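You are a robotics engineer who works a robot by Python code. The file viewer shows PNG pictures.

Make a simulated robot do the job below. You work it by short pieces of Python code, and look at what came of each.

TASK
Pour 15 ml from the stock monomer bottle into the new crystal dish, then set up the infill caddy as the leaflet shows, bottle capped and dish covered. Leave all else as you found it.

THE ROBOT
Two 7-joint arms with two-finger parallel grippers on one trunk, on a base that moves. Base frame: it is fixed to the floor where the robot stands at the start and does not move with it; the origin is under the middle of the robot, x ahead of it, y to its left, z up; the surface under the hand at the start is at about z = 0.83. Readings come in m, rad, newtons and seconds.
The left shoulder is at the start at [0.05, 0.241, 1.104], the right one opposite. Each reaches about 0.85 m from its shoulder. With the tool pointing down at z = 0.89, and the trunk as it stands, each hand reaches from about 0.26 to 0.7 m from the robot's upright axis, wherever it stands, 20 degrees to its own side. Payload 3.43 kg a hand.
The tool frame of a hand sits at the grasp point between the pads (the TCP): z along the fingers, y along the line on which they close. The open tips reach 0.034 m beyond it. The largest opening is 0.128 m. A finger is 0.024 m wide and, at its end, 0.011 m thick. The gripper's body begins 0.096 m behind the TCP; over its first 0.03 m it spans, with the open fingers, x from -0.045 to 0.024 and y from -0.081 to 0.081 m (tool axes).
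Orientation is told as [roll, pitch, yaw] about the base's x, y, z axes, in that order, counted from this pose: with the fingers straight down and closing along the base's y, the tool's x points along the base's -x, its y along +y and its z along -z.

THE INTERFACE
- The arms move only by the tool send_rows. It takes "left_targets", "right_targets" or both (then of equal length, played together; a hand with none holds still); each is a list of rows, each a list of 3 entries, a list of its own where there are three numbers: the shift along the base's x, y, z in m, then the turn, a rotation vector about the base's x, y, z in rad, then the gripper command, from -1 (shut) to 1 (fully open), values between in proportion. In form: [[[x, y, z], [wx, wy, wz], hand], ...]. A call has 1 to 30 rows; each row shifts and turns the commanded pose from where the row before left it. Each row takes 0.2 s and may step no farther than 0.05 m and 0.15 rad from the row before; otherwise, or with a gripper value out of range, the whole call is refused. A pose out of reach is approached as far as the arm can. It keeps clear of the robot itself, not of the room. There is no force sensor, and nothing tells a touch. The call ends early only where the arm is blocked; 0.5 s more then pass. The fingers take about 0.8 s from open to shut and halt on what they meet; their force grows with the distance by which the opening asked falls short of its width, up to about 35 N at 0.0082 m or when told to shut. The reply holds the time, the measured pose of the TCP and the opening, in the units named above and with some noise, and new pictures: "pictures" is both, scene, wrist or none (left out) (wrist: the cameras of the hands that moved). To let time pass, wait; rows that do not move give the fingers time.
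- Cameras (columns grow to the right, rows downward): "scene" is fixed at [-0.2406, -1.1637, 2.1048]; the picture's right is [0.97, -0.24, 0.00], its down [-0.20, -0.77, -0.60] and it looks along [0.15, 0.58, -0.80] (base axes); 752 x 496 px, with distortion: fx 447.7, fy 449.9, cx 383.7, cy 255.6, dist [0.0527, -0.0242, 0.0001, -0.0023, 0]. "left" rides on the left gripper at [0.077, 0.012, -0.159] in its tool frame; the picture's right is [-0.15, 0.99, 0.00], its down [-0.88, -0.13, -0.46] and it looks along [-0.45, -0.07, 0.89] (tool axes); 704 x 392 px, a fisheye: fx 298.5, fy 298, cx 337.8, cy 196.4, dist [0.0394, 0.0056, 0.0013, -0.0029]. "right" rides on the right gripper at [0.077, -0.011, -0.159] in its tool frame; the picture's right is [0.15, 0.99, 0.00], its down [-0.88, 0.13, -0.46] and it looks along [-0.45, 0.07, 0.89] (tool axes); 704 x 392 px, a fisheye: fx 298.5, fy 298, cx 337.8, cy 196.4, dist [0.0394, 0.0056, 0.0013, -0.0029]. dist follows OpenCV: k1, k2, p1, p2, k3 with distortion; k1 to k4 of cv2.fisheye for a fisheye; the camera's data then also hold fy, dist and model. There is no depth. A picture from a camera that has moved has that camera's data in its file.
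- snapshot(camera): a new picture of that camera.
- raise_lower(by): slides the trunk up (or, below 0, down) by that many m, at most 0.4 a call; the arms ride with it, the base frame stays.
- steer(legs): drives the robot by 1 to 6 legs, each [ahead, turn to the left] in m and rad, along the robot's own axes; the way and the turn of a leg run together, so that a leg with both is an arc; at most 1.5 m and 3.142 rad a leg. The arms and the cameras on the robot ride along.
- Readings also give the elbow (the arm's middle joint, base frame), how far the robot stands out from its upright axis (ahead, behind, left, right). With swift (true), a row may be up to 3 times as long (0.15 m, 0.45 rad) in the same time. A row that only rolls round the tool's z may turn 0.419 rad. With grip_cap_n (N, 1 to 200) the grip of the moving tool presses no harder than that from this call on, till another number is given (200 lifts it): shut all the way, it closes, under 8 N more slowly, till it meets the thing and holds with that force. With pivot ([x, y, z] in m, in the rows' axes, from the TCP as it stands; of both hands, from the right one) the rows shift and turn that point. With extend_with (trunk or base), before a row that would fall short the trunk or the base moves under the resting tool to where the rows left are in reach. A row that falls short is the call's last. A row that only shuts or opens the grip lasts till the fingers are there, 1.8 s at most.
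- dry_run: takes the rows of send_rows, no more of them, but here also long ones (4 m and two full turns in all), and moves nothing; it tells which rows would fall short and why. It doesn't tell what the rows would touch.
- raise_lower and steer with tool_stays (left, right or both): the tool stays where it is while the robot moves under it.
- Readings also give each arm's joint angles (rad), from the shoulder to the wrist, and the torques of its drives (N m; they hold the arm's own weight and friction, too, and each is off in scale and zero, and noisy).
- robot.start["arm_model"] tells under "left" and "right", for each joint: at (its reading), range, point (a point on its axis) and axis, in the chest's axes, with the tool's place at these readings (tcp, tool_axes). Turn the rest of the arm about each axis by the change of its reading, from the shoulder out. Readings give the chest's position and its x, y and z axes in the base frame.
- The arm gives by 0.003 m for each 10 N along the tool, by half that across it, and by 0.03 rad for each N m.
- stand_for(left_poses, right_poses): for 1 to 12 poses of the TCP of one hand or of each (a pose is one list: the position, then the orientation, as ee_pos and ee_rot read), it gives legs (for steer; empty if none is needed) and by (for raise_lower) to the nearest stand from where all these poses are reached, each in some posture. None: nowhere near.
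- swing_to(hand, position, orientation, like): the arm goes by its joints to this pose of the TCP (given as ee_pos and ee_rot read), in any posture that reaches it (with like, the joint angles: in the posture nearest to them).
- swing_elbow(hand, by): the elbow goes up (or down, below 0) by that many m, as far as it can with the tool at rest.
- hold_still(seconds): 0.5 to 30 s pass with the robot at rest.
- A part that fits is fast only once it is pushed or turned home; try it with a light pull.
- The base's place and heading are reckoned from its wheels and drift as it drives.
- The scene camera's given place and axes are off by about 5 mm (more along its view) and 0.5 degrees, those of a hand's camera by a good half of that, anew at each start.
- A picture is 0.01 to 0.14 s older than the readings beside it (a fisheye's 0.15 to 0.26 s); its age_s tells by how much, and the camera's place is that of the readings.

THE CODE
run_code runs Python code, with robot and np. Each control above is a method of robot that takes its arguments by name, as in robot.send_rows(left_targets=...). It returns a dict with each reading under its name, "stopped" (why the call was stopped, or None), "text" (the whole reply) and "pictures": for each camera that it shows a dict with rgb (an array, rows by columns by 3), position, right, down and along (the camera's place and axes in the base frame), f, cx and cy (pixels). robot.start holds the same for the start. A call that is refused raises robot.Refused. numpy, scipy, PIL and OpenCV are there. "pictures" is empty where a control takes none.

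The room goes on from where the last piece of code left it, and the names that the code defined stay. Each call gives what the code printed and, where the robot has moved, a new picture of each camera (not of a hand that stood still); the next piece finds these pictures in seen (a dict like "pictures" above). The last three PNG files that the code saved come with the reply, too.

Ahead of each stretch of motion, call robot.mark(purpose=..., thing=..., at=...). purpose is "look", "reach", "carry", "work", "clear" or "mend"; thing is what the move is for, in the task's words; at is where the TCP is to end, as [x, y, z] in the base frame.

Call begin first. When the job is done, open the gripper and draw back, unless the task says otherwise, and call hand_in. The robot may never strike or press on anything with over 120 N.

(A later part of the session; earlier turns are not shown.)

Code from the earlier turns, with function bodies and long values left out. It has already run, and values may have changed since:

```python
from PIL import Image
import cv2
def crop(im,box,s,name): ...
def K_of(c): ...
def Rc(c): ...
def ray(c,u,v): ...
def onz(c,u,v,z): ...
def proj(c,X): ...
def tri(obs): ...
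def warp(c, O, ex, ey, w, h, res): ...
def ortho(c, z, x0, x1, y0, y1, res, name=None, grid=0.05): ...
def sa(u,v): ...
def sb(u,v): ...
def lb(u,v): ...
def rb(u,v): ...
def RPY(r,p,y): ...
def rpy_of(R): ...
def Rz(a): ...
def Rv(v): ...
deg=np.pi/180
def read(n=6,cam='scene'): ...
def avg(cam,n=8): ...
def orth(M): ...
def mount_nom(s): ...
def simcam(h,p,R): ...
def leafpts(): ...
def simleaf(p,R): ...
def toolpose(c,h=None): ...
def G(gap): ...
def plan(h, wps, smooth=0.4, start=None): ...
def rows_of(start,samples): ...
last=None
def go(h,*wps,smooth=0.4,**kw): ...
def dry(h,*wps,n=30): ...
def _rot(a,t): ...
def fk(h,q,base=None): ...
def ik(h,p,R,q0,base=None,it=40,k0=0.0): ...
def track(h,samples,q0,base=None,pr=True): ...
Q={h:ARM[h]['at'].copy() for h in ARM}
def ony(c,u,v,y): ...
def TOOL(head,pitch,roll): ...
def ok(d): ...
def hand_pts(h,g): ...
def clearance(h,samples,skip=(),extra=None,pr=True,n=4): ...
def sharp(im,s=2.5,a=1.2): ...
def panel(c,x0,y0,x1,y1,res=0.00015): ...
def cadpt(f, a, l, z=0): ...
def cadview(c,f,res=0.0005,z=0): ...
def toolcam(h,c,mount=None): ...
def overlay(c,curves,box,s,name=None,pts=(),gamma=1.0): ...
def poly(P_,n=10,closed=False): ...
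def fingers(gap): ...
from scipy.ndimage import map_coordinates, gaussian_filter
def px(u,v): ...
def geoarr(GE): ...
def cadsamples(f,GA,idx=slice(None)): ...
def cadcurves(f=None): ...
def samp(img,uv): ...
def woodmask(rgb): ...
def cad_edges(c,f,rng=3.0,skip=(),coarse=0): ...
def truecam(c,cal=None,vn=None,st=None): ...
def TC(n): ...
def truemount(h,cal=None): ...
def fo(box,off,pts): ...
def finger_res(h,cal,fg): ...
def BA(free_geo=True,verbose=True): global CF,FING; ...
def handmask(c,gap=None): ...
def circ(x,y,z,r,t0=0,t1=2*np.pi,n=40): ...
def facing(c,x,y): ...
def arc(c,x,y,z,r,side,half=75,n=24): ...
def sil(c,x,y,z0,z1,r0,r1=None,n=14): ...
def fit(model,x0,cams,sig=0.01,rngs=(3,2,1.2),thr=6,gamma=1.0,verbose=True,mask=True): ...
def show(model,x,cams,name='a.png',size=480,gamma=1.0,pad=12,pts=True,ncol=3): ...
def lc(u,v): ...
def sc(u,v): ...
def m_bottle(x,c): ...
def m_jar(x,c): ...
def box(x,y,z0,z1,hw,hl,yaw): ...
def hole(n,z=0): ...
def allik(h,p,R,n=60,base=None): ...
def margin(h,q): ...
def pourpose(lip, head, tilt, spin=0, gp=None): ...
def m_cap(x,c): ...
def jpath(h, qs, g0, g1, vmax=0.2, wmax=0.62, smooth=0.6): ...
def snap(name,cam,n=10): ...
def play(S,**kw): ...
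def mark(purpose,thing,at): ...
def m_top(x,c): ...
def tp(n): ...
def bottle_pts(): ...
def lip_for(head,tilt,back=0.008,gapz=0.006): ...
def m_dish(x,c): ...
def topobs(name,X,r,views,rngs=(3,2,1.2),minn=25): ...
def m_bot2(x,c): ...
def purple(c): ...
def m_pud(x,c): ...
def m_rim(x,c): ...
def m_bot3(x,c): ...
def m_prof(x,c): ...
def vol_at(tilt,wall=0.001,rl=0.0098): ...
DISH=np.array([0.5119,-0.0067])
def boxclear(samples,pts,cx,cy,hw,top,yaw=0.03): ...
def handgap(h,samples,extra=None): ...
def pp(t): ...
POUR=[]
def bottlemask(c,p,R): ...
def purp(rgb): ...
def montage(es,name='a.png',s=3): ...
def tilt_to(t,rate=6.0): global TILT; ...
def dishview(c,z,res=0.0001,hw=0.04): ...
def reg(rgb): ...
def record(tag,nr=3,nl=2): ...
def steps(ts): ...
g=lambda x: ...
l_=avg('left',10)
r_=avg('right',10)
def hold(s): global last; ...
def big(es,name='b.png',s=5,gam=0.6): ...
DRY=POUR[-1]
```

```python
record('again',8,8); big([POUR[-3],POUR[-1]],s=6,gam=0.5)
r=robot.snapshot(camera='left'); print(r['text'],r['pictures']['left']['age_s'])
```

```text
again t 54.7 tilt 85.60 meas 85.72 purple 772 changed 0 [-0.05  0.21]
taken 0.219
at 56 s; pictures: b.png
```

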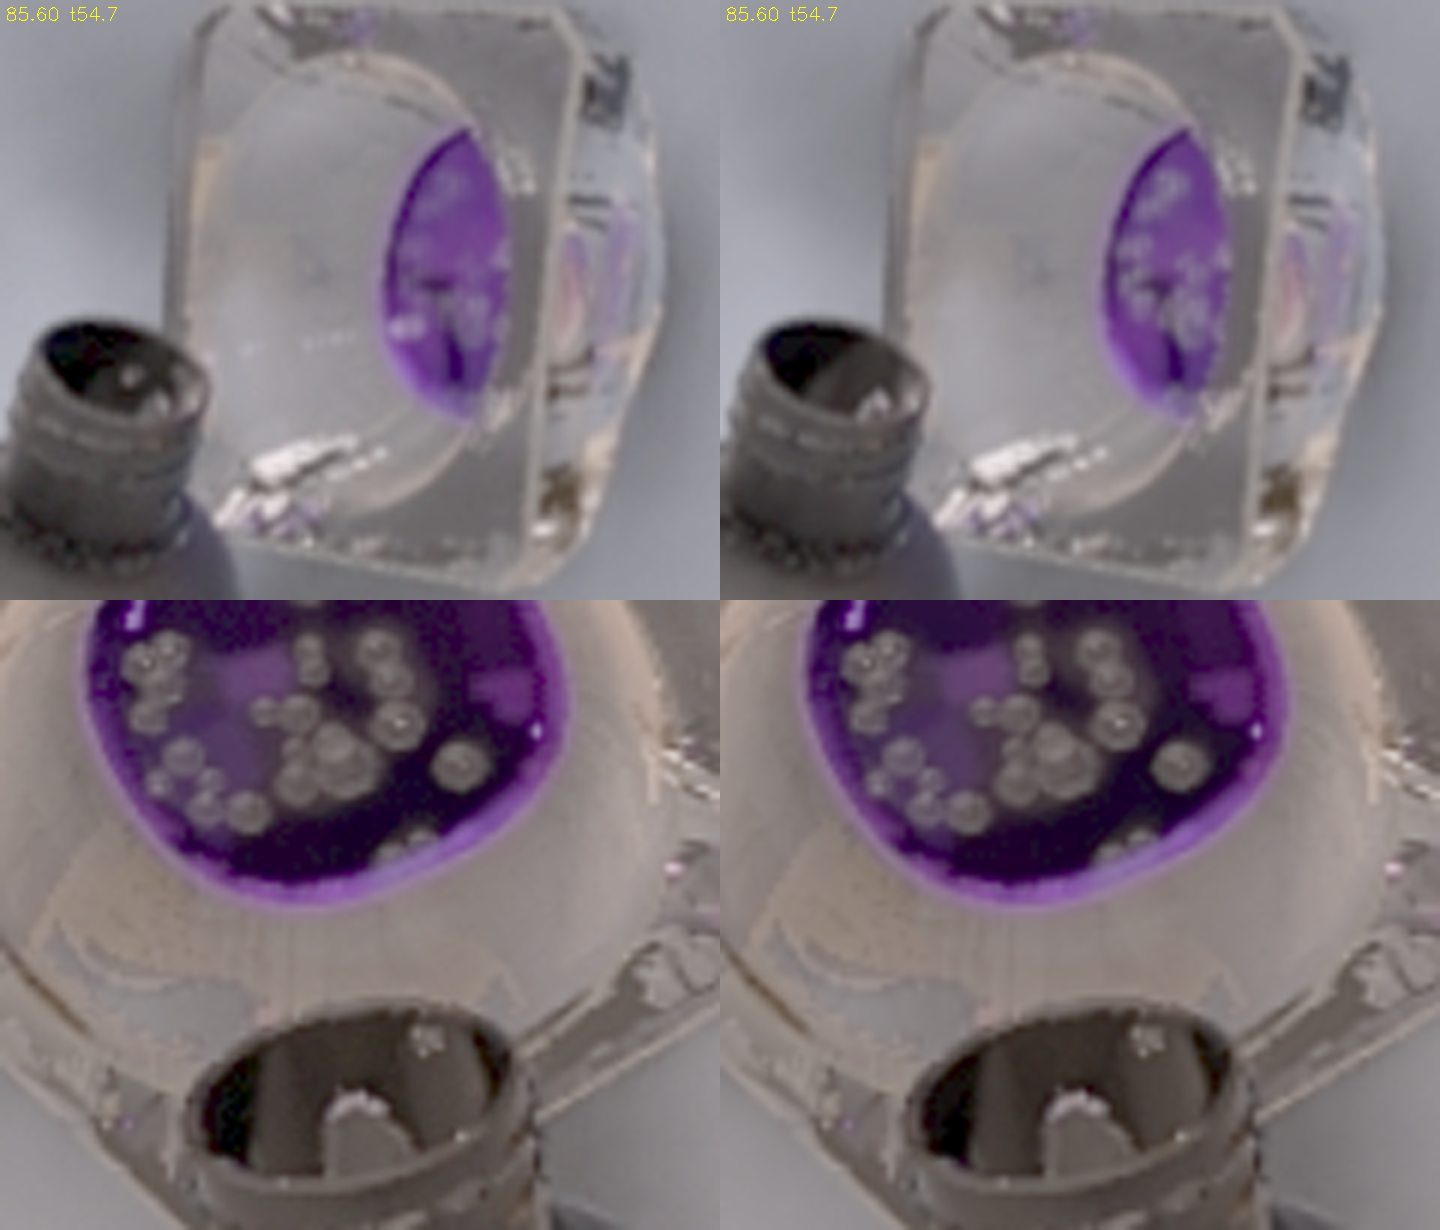

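```python
tilt_to(86.2); record('step',1,1); hold(1.5); record('hold',1,1); record('again',8,8); big(POUR[-3:],s=4.6,gam=0.55)
```

```text
step t 56.2 tilt 86.20 meas 86.16 purple 778 changed 233 [-0.09  0.21]
hold t 59.3 tilt 86.20 meas 86.16 purple 788 changed 438 [-0.08  0.2 ]
again t 59.3 tilt 86.20 meas 86.16 purple 803 changed 14 [-0.06  0.22]
at 64 s; pictures: scene, b.png
```

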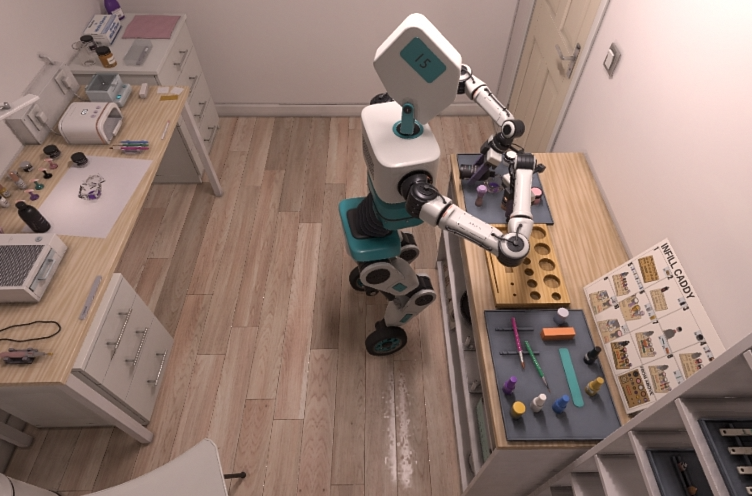

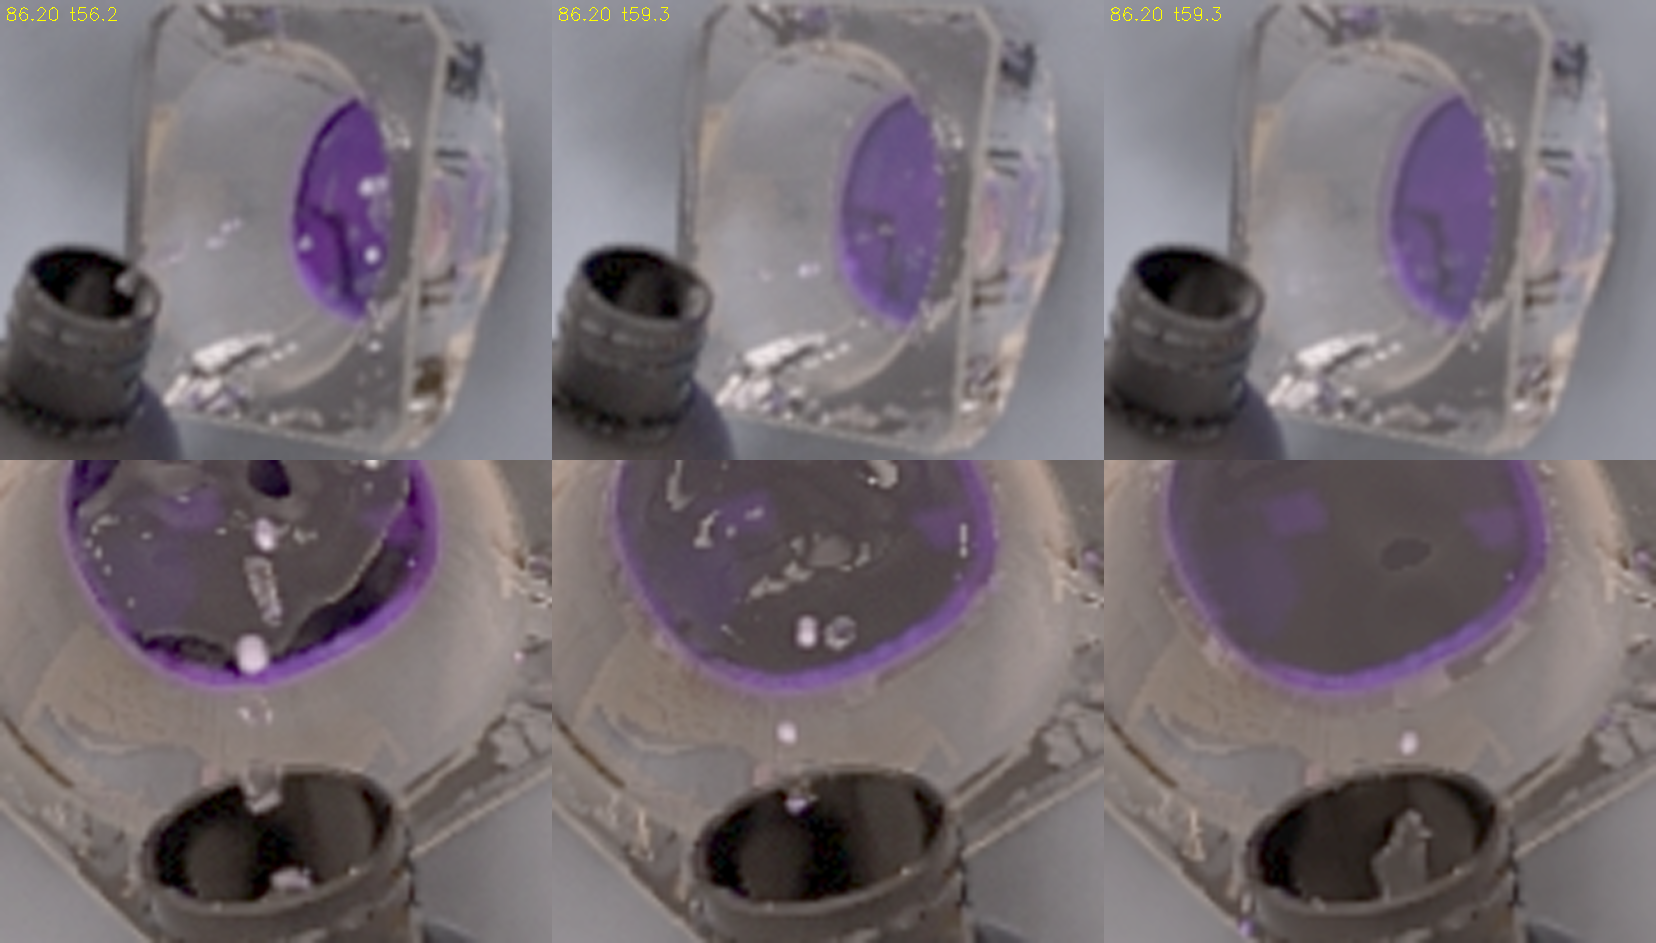

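```python
e=record('still',24,24)
def enh(rgb,box,s,lo=40,hi=150):
    im=rgb[box[1]:box[3],box[0]:box[2]].astype(float); im=np.clip((im-lo)/(hi-lo),0,1)*255
    return cv2.resize(im.astype(np.uint8),None,fx=s,fy=s,interpolation=cv2.INTER_CUBIC)
def diffim(a,b,box,s,k=5):
    a=a.astype(float);b=b.astype(float); sl=(slice(box[1],box[3]),slice(box[0],box[2])); g=np.median(a[sl]/(b[sl]+1e-3),axis=(0,1))
    return cv2.resize(np.clip(128+k*(a-b*g)[sl],0,255).astype(np.uint8),None,fx=s,fy=s,interpolation=cv2.INTER_CUBIC)
bx=(75,30,155,120)
Image.fromarray(np.hstack([enh(e['R']['rgb'],bx,10),diffim(e['R']['rgb'],DRY['R']['rgb'],bx,10)])).save('a.png')
Image.fromarray(enh(e['L']['rgb'],(240,0,380,105),11,10,120)).save('b.png')
```

```text
still t 59.3 tilt 86.20 meas 86.16 purple 797 changed 0 [-0.06  0.23]
at 64 s; pictures: a.png, b.png
```

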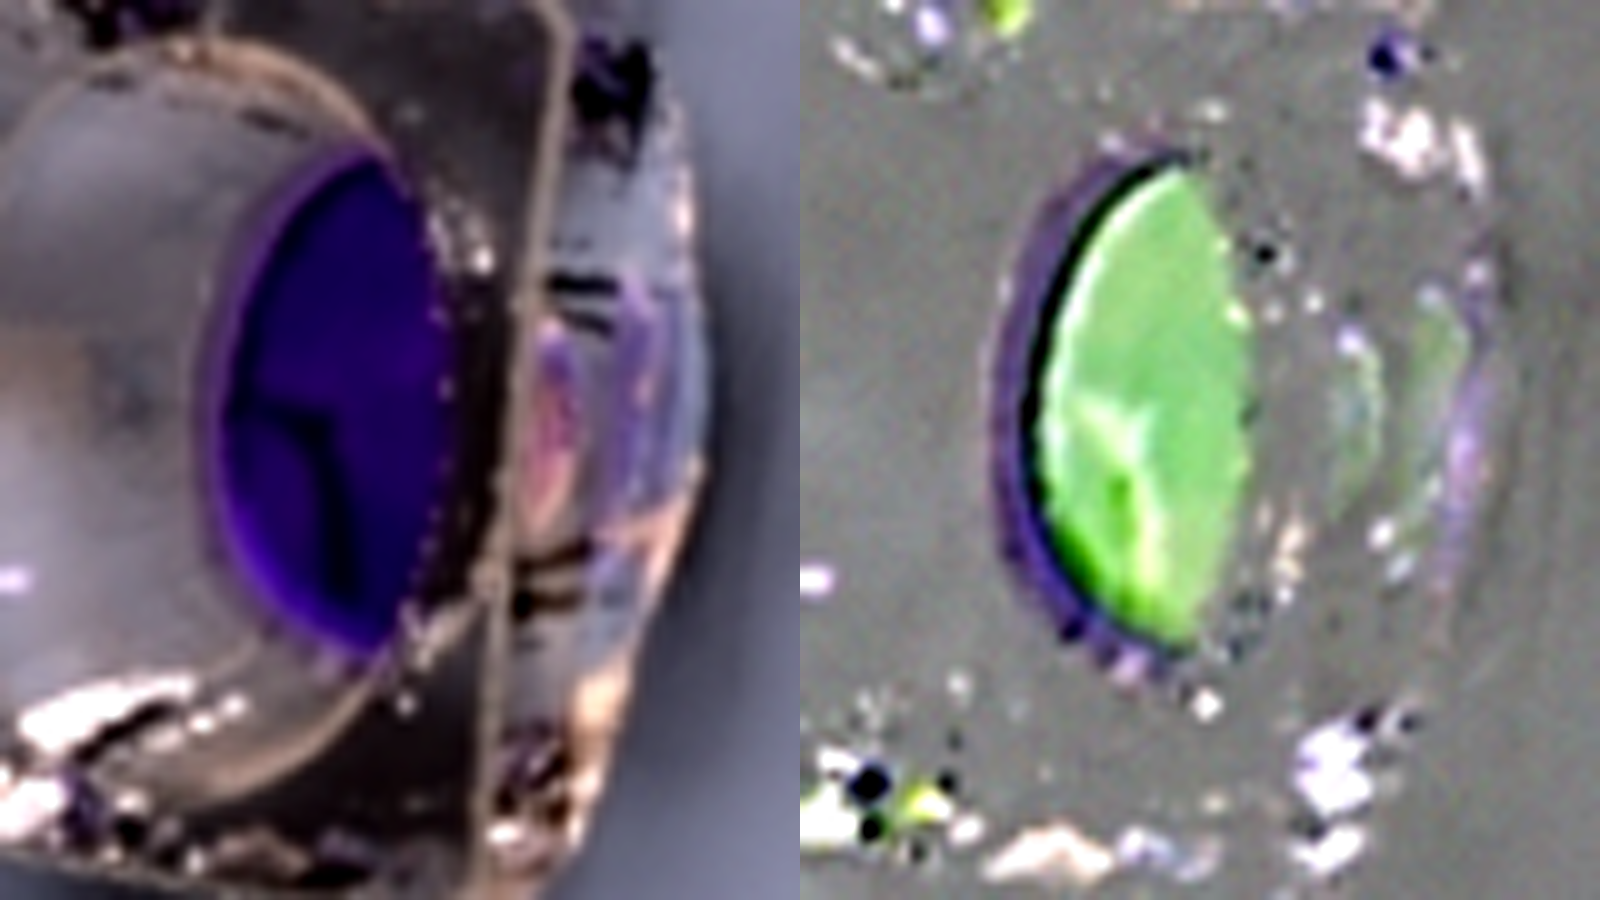

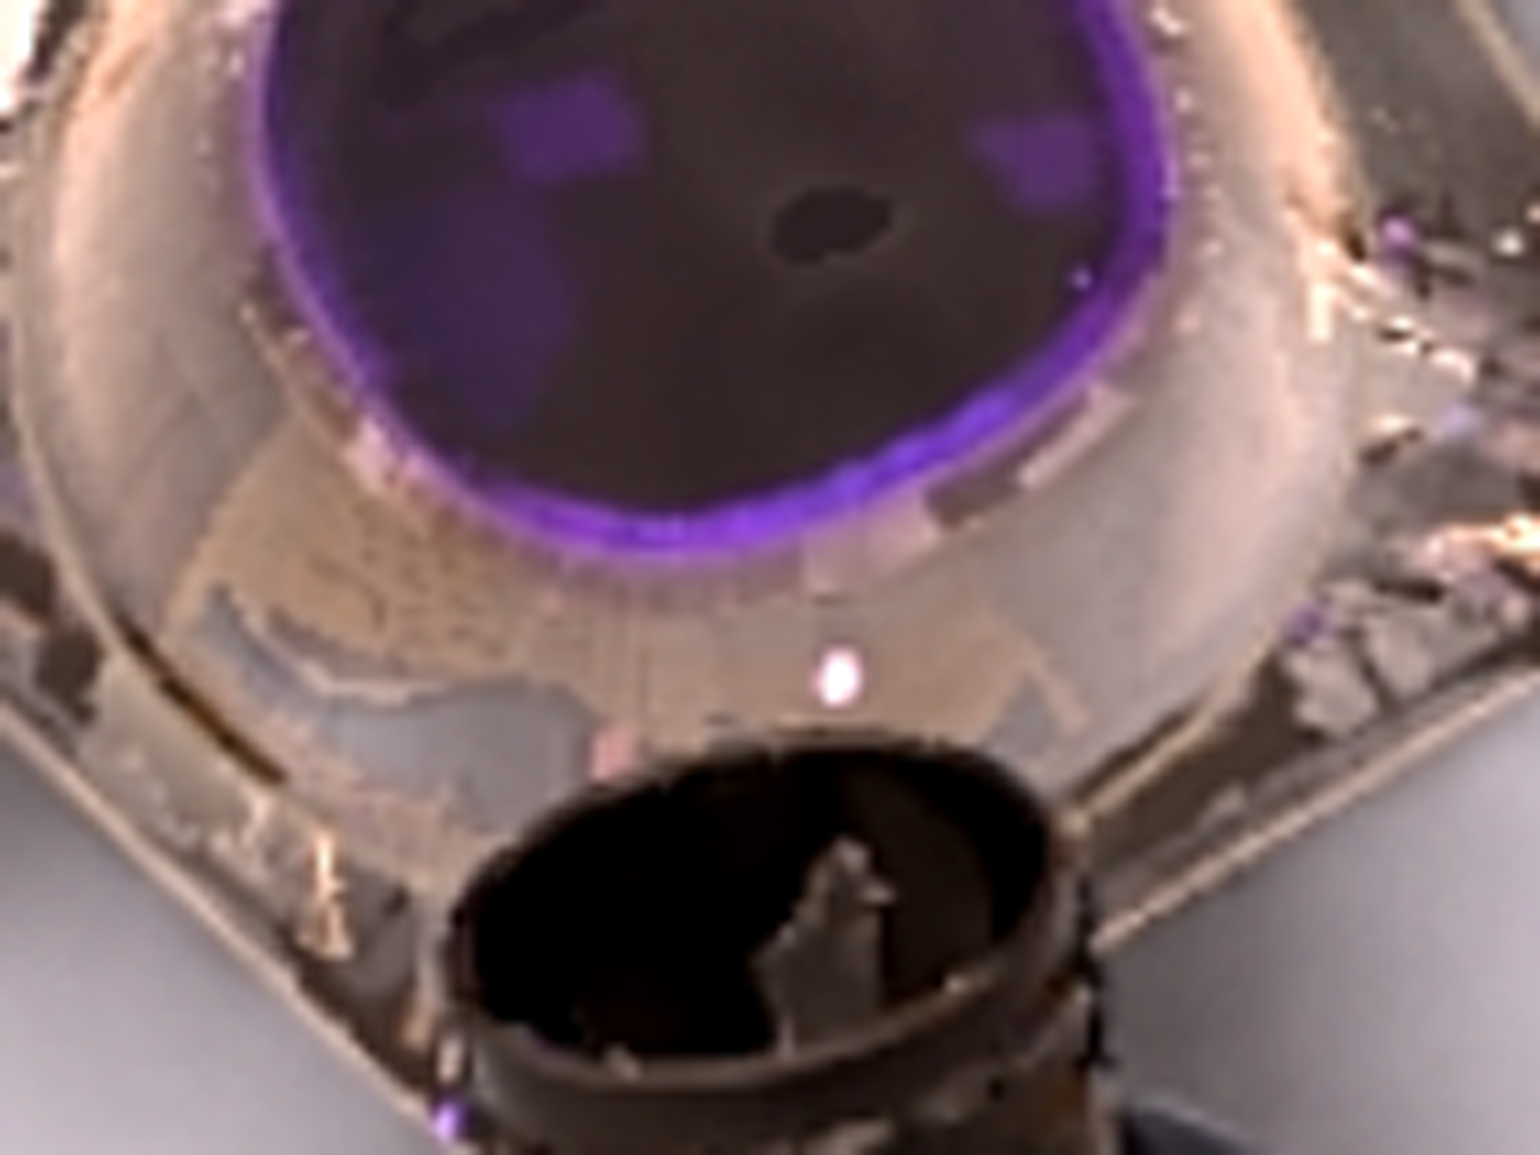

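```python
def polar(c,z,cen=None,r0=0.016,r1=0.032,res=0.00004,n=1440):
    cen=DISH if cen is None else cen
    ph,r_=np.meshgrid(np.linspace(0,2*np.pi,n,endpoint=False),np.arange(r0,r1,res)); X=np.stack([cen[0]+r_*np.cos(ph),cen[1]+r_*np.sin(ph),z+0*r_],-1)
    uv=proj(c,X.reshape(-1,3)).reshape(ph.shape+(2,)).astype(np.float32); im=cv2.remap(c['rgb'],uv[...,0],uv[...,1],cv2.INTER_CUBIC).copy()
    for r in np.arange(np.ceil(r0*500)/500,r1,0.002):
        j=int(round((r-r0)/res)); cv2.putText(im,'%d'%round(r*1000),(2,j+4),0,0.4,(0,255,0),1)
        for i in range(0,n,60): cv2.line(im,(i,j),(i+6,j),(0,255,0),1)
    return im
def gm(c,g=0.6): d=dict(c); d['rgb']=(255*(c['rgb']/255.)**g).astype(np.uint8); return d
def withrgb(c,rgb): d=dict(c); d['rgb']=rgb; return d
# register R10 (the pour reference) on R6
_,sh=reg(R6['rgb']); print('R6 vs ref',sh); CR=TC('R6'); CR['cx']-=sh[0]; CR['cy']-=sh[1]
def leftcam(c,show_=False):
    # fix the left view's position on the dish's rim
    c=truecam(c); x=fit(lambda x,c:[circ(x[0],x[1],0.8786,x[2],n=120)],[*DISH,0.0298],[c],sig=[.002,.002,.001],rngs=(3,2,1.2),thr=4,gamma=0.7,mask=False)
    c['position']=c['position']+[*(DISH-x[:2]),0]; return c
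CL12=leftcam(L12); CLd=leftcam(DRY['L']); CL1=leftcam(e['L'])
Image.fromarray(np.vstack([polar(gm(CL12),0.8463),polar(gm(CLd),0.8463),polar(gm(CL1),0.850)])).save('a.png')
df=lambda a,b:np.clip(128+5*(a.astype(float)-b*np.median(a[20:130,60:160]/(b[20:130,60:160]+1e-3),axis=(0,1))),0,255).astype(np.uint8)
Image.fromarray(np.vstack([polar(gm(withrgb(CR,DRY['R']['rgb'])),0.8463)[:,:720],polar(withrgb(CR,df(e['R']['rgb'],DRY['R']['rgb'])),0.850)[:,:720],polar(gm(TC('L9')),0.8463)[:,720:]])).save('b.png')
```

```text
R6 vs ref [-0.0821  0.3336]
fit [ 0.5108 -0.0065  0.0302] +- [0.1 0.1 0.1] n [73] med px 0.27
fit [ 0.5117 -0.0066  0.03  ] +- [0.1 0.1 0.1] n [55] med px 0.42
fit [ 0.5123 -0.0067  0.0296] +- [0.1 0.1 0.1] n [56] med px 0.37
at 64 s; pictures: a.png, b.png
```

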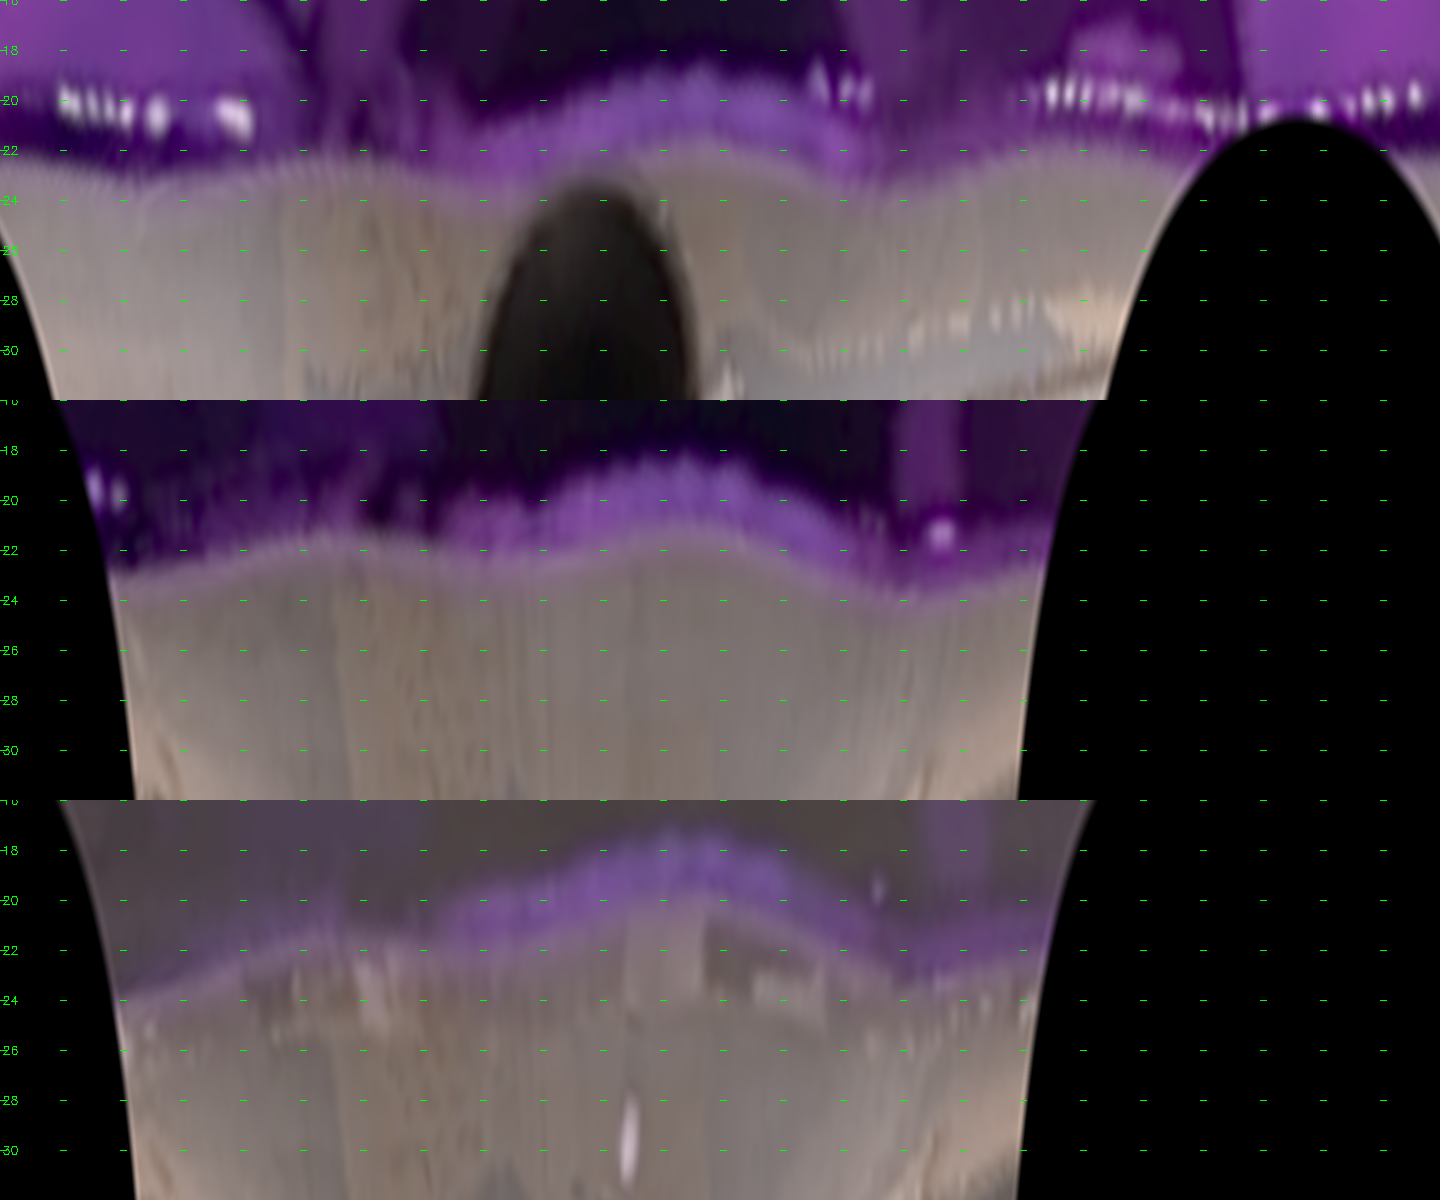

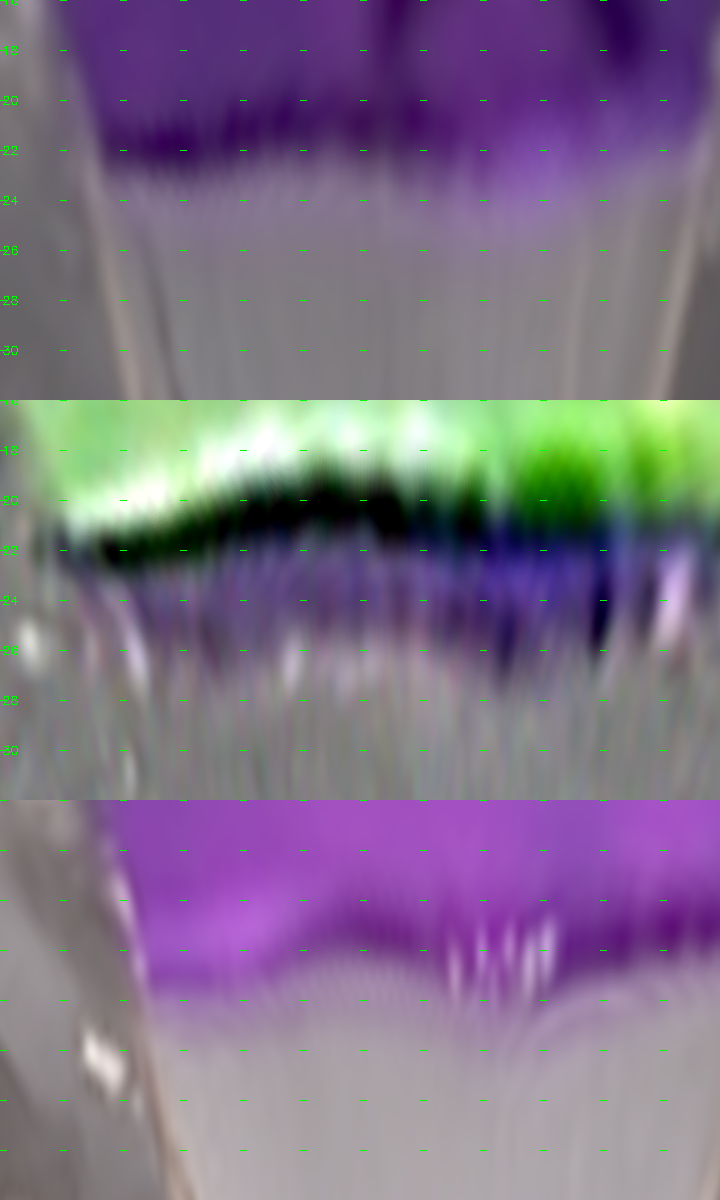

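```python
print([(i,p['tag'],p['tilt'],round(p['mt'],2)) for i,p in enumerate(POUR)][-12:])
sel=[[p for p in POUR if p['tilt']==84.1][-1],DRY,[p for p in POUR if p['tilt']==85.6][-1],POUR[-1]]
def neck(p):
    a=(255*np.clip(p['L']['rgb'][60:110,275:345]/60.,0,1)**0.7).astype(np.uint8); b=(255*np.clip(p['R']['rgb'][70:105,30:80]/70.,0,1)**0.7).astype(np.uint8)
    return np.vstack([cv2.resize(a,(420,300),interpolation=cv2.INTER_CUBIC),cv2.resize(b,(420,294),interpolation=cv2.INTER_CUBIC)])
Image.fromarray(np.hstack([neck(p) for p in sel])).save('a.png')
```

```text
[(16, 'step', 83.1, np.float64(83.07)), (17, 'step', 84.1, np.float64(84.11)), (18, 'step', 85.1, np.float64(85.11)), (19, 'again', 85.1, np.float64(85.11)), (20, 'hold', 85.1, np.float64(85.11)), (21, 'step', 85.6, np.float64(85.72)), (22, 'again', 85.6, np.float64(85.72)), (23, 'again', 85.6, np.float64(85.72)), (24, 'step', 86.2, np.float64(86.16)), (25, 'hold', 86.2, np.float64(86.16)), (26, 'again', 86.2, np.float64(86.16)), (27, 'still', 86.2, np.float64(86.16))]
at 64 s; pictures: a.png
```

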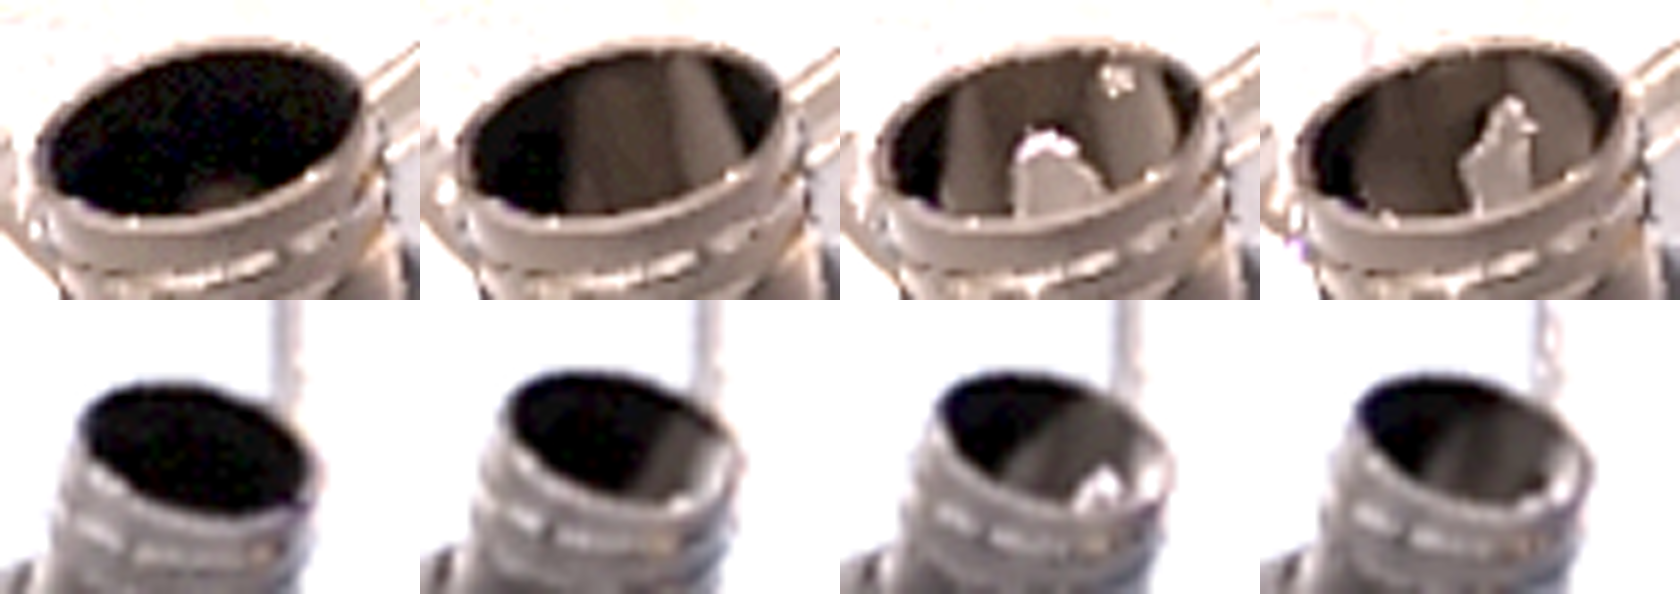

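```python
def rprof(c,rgb,z,p0,p1,rs):
    ph=np.linspace(p0,p1,41)*deg; X=np.stack([DISH[0]+rs[:,None]*np.cos(ph),DISH[1]+rs[:,None]*np.sin(ph),z+0*rs[:,None]*ph],-1)
    uv=proj(c,X.reshape(-1,3)).reshape(len(rs),len(ph),2); return np.stack([samp(rgb[...,k].astype(float),uv).mean(1) for k in range(3)],1)
def plot(series,xs,name,size=(1400,500),ylim=None):
    im=np.full((size[1],size[0],3),255,np.uint8); lo,hi=ylim or (min(s.min() for s,_ in series),max(s.max() for s,_ in series))
    X=lambda x:(40+(x-xs[0])/(xs[-1]-xs[0])*(size[0]-60)); Y=lambda y:(size[1]-25-(y-lo)/(hi-lo)*(size[1]-40))
    for x in np.arange(np.ceil(xs[0]),xs[-1]+1e-9): cv2.line(im,(int(X(x)),0),(int(X(x)),size[1]-20),(220,220,220),1); cv2.putText(im,'%d'%x,(int(X(x))-8,size[1]-5),0,0.45,(0,0,0),1)
    for y in np.linspace(lo,hi,6): cv2.putText(im,'%.0f'%y,(0,int(Y(y))),0,0.45,(0,0,0),1)
    for s,col in series: cv2.polylines(im,[(np.stack([X(xs),Y(s)],1)*16).astype(np.int32)],False,col,1,cv2.LINE_AA,4)
    if name: Image.fromarray(im).save(name)
    return im
rs=np.arange(0.015,0.040,0.0001); out=[]
for p0,p1 in [(72,88),(92,108)]:
    d_=rprof(CR,DRY['R']['rgb'],0.8463,p0,p1,rs); w_=rprof(CR,e['R']['rgb'],0.8463,p0,p1,rs)
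    out.append(plot([(d_[:,1],(0,160,0)),(w_[:,1],(0,0,0)),(d_[:,2],(100,100,255)),(w_[:,2],(255,0,255))],rs*1000,None))
Image.fromarray(np.vstack(out)).save('a.png')
v=CR['position']-[*DISH,0.846]; print(v,np.arctan2(v[1],v[0])/deg,np.arctan2(v[2],np.hypot(*v[:2])+0.025)/deg, CL1['position']-[*DISH,0.846])
Image.fromarray(np.hstack([enh(DRY['L']['rgb'],(240,0,380,80),6,10,120),enh(e['L']['rgb'],(240,0,380,80),6,10,120)])).save('b.png')
```

```text
[ 0.0285 -0.1879  0.2298] -81.38592372974227 46.899550673765404 [ 0.0402 -0.0349  0.1767]
at 64 s; pictures: a.png, b.png
```

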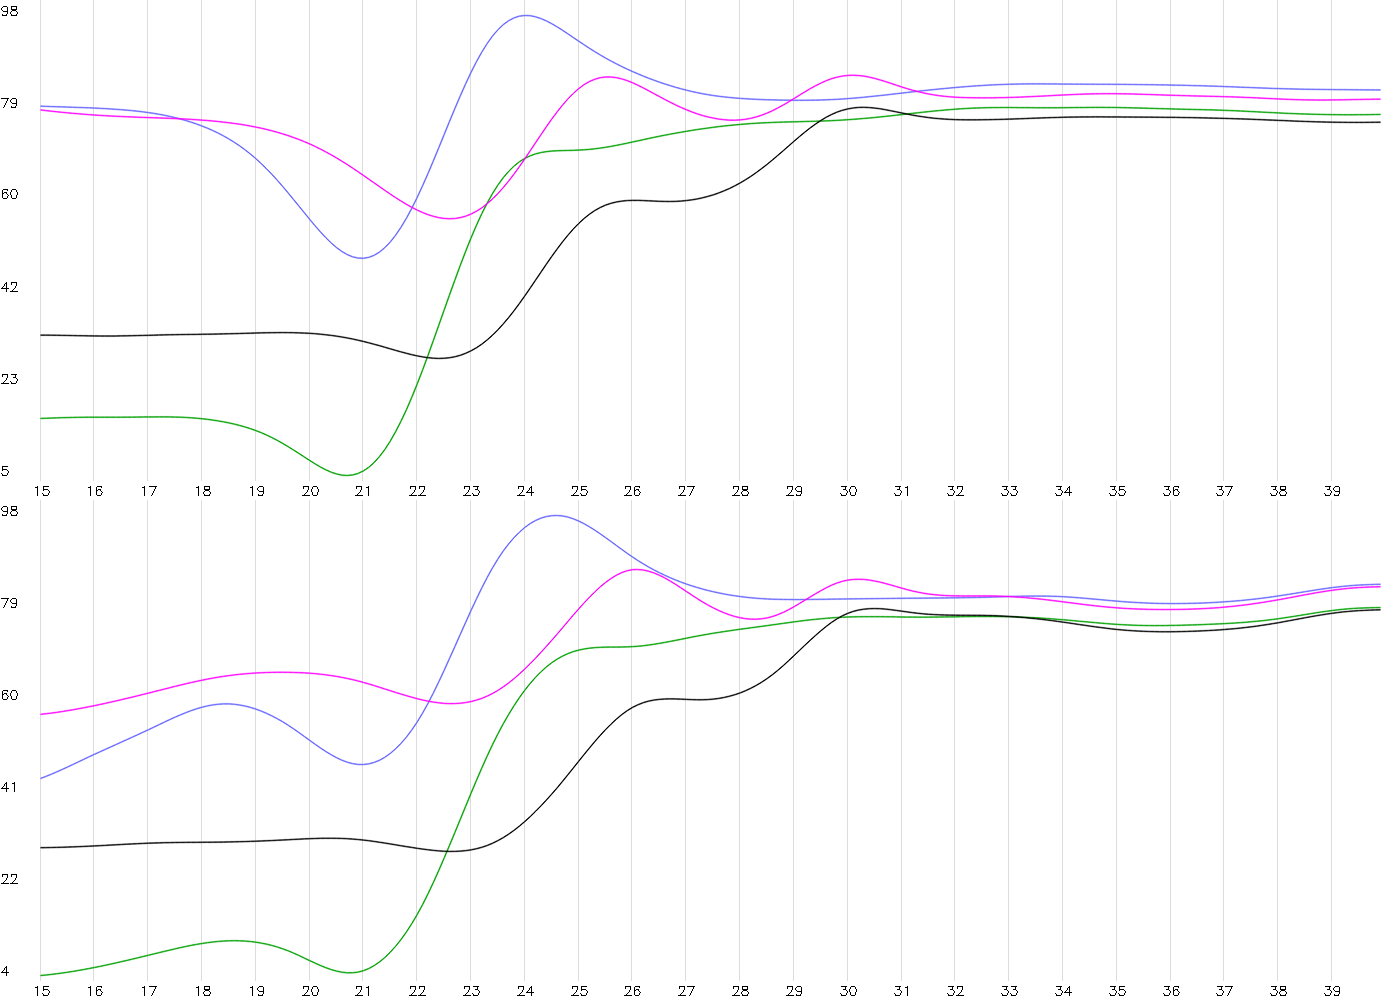

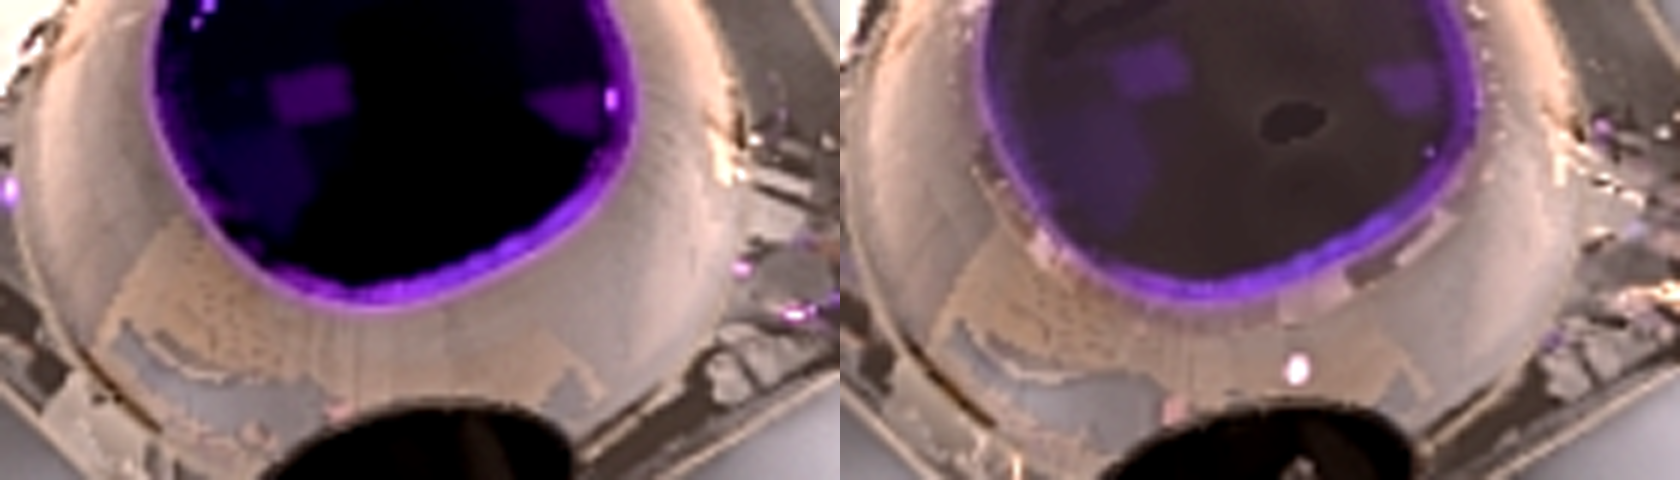

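```python
def level(e,name=None):
    out=[];ims=[]
    for p0,p1 in [(72,88),(92,108)]:
        d_=rprof(CR,DRY['R']['rgb'],0.8463,p0,p1,rs); w_=rprof(CR,e['R']['rgb'],0.8463,p0,p1,rs)
        gd=np.gradient(gaussian_filter(d_[:,1],3)); gw=np.gradient(gaussian_filter(w_[:,1],3)); k=gw.argmax(); df_=w_[:,1]-d_[:,1]; g2=np.gradient(gaussian_filter(df_,3)); k2=k+30+g2[k+30:].argmax()
        out.append((round((rs[k]-rs[gd.argmax()])*1000,2),round(rs[k2]*1000,2)))
        ims.append(plot([(d_[:,1],(0,160,0)),(w_[:,1],(0,0,0)),(d_[:,2],(100,100,255)),(w_[:,2],(255,0,255))],rs*1000,None,size=(1400,350)))
    if name: Image.fromarray(np.vstack(ims)).save(name)
    print('refraction shift, edge (mm):',out); return out
E1=e; level(E1)
hold(2.0); record('hold',1,1); record('settle',10,2); e=record('still',20,20); E2=e; level(e)
Image.fromarray(np.hstack([neck(p) for p in (DRY,E1,POUR[-3],E2)])).save('a.png')
big([E1,E2],s=6,gam=0.55)
```

```text
refraction shift, edge (mm): [(np.float64(1.7), np.float64(28.9)), (np.float64(2.1), np.float64(29.1))]
hold t 65.5 tilt 86.20 meas 86.16 purple 776 changed 17 [-0.09  0.24]
settle t 65.5 tilt 86.20 meas 86.16 purple 798 changed 0 [-0.08  0.23]
still t 65.5 tilt 86.20 meas 86.16 purple 808 changed 0 [-0.08  0.22]
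refraction shift, edge (mm): [(np.float64(1.7), np.float64(29.1)), (np.float64(2.0), np.float64(29.2))]
at 66 s; pictures: scene, a.png, b.png
```

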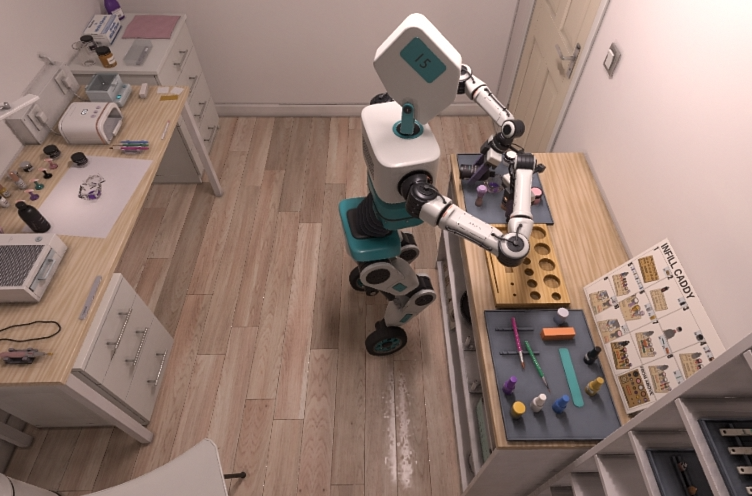

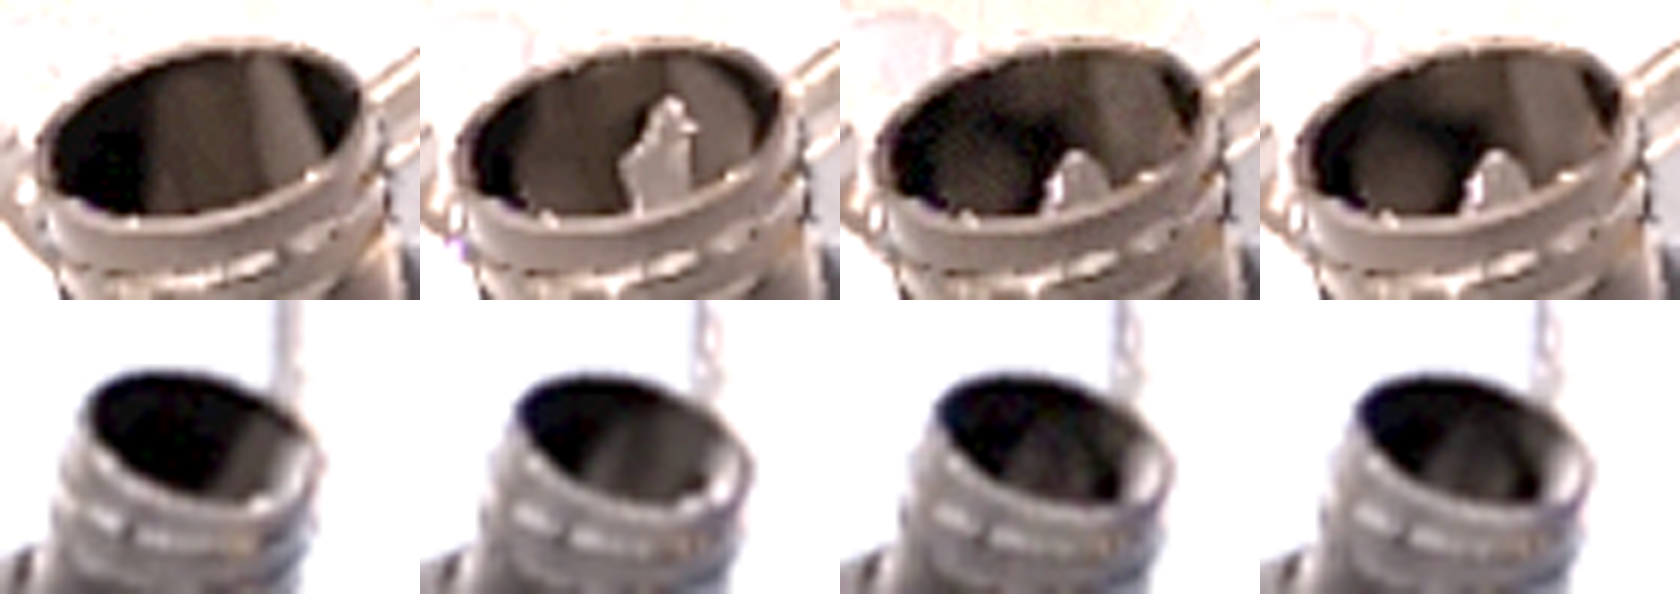

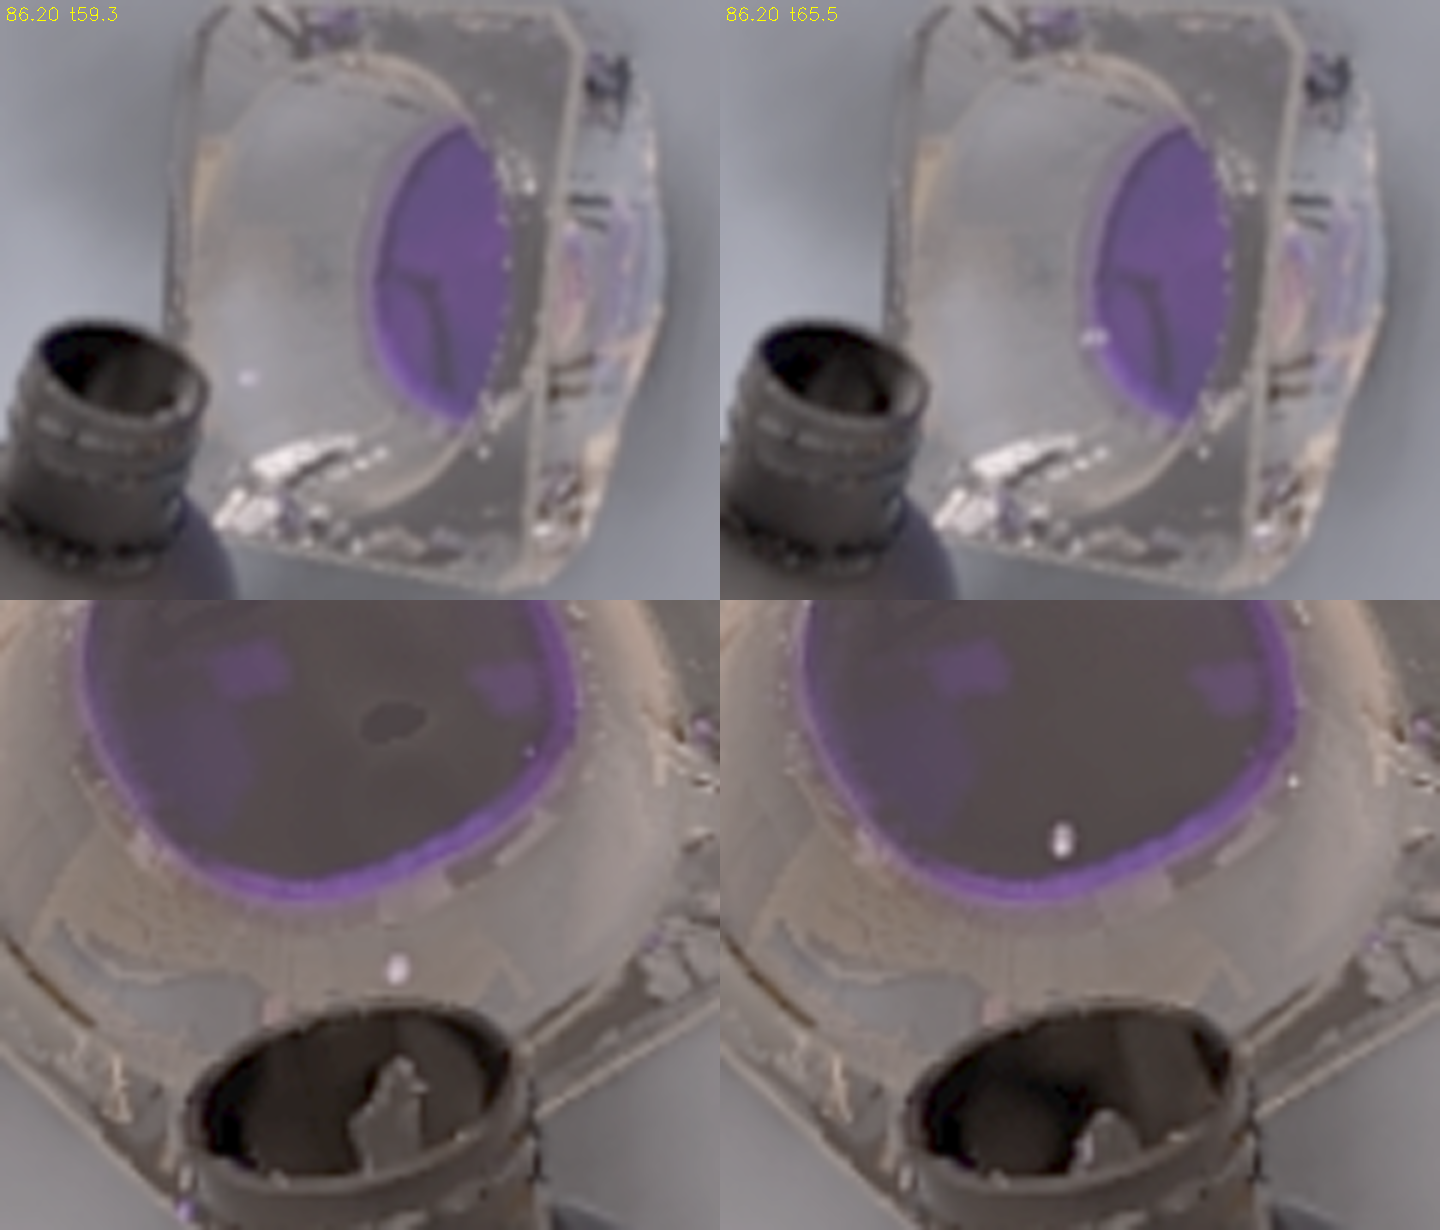

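```python
tilt_to(86.75); record('step',1,1); hold(3.0); record('hold',1,1); record('settle',10,2); e=record('still',20,20); E3=e; level(e,'a.png')
big([E2,E3],s=6,gam=0.55)
```

```text
step t 66.2 tilt 86.75 meas 86.63 purple 771 changed 41 [-0.04  0.19]
hold t 70.8 tilt 86.75 meas 86.63 purple 806 changed 96 [-0.09  0.23]
settle t 70.8 tilt 86.75 meas 86.63 purple 877 changed 49 [-0.07  0.23]
still t 70.8 tilt 86.75 meas 86.63 purple 848 changed 12 [-0.08  0.24]
refraction shift, edge (mm): [(np.float64(2.8), np.float64(33.9)), (np.float64(3.1), np.float64(34.2))]
at 76 s; pictures: scene, a.png, b.png
```

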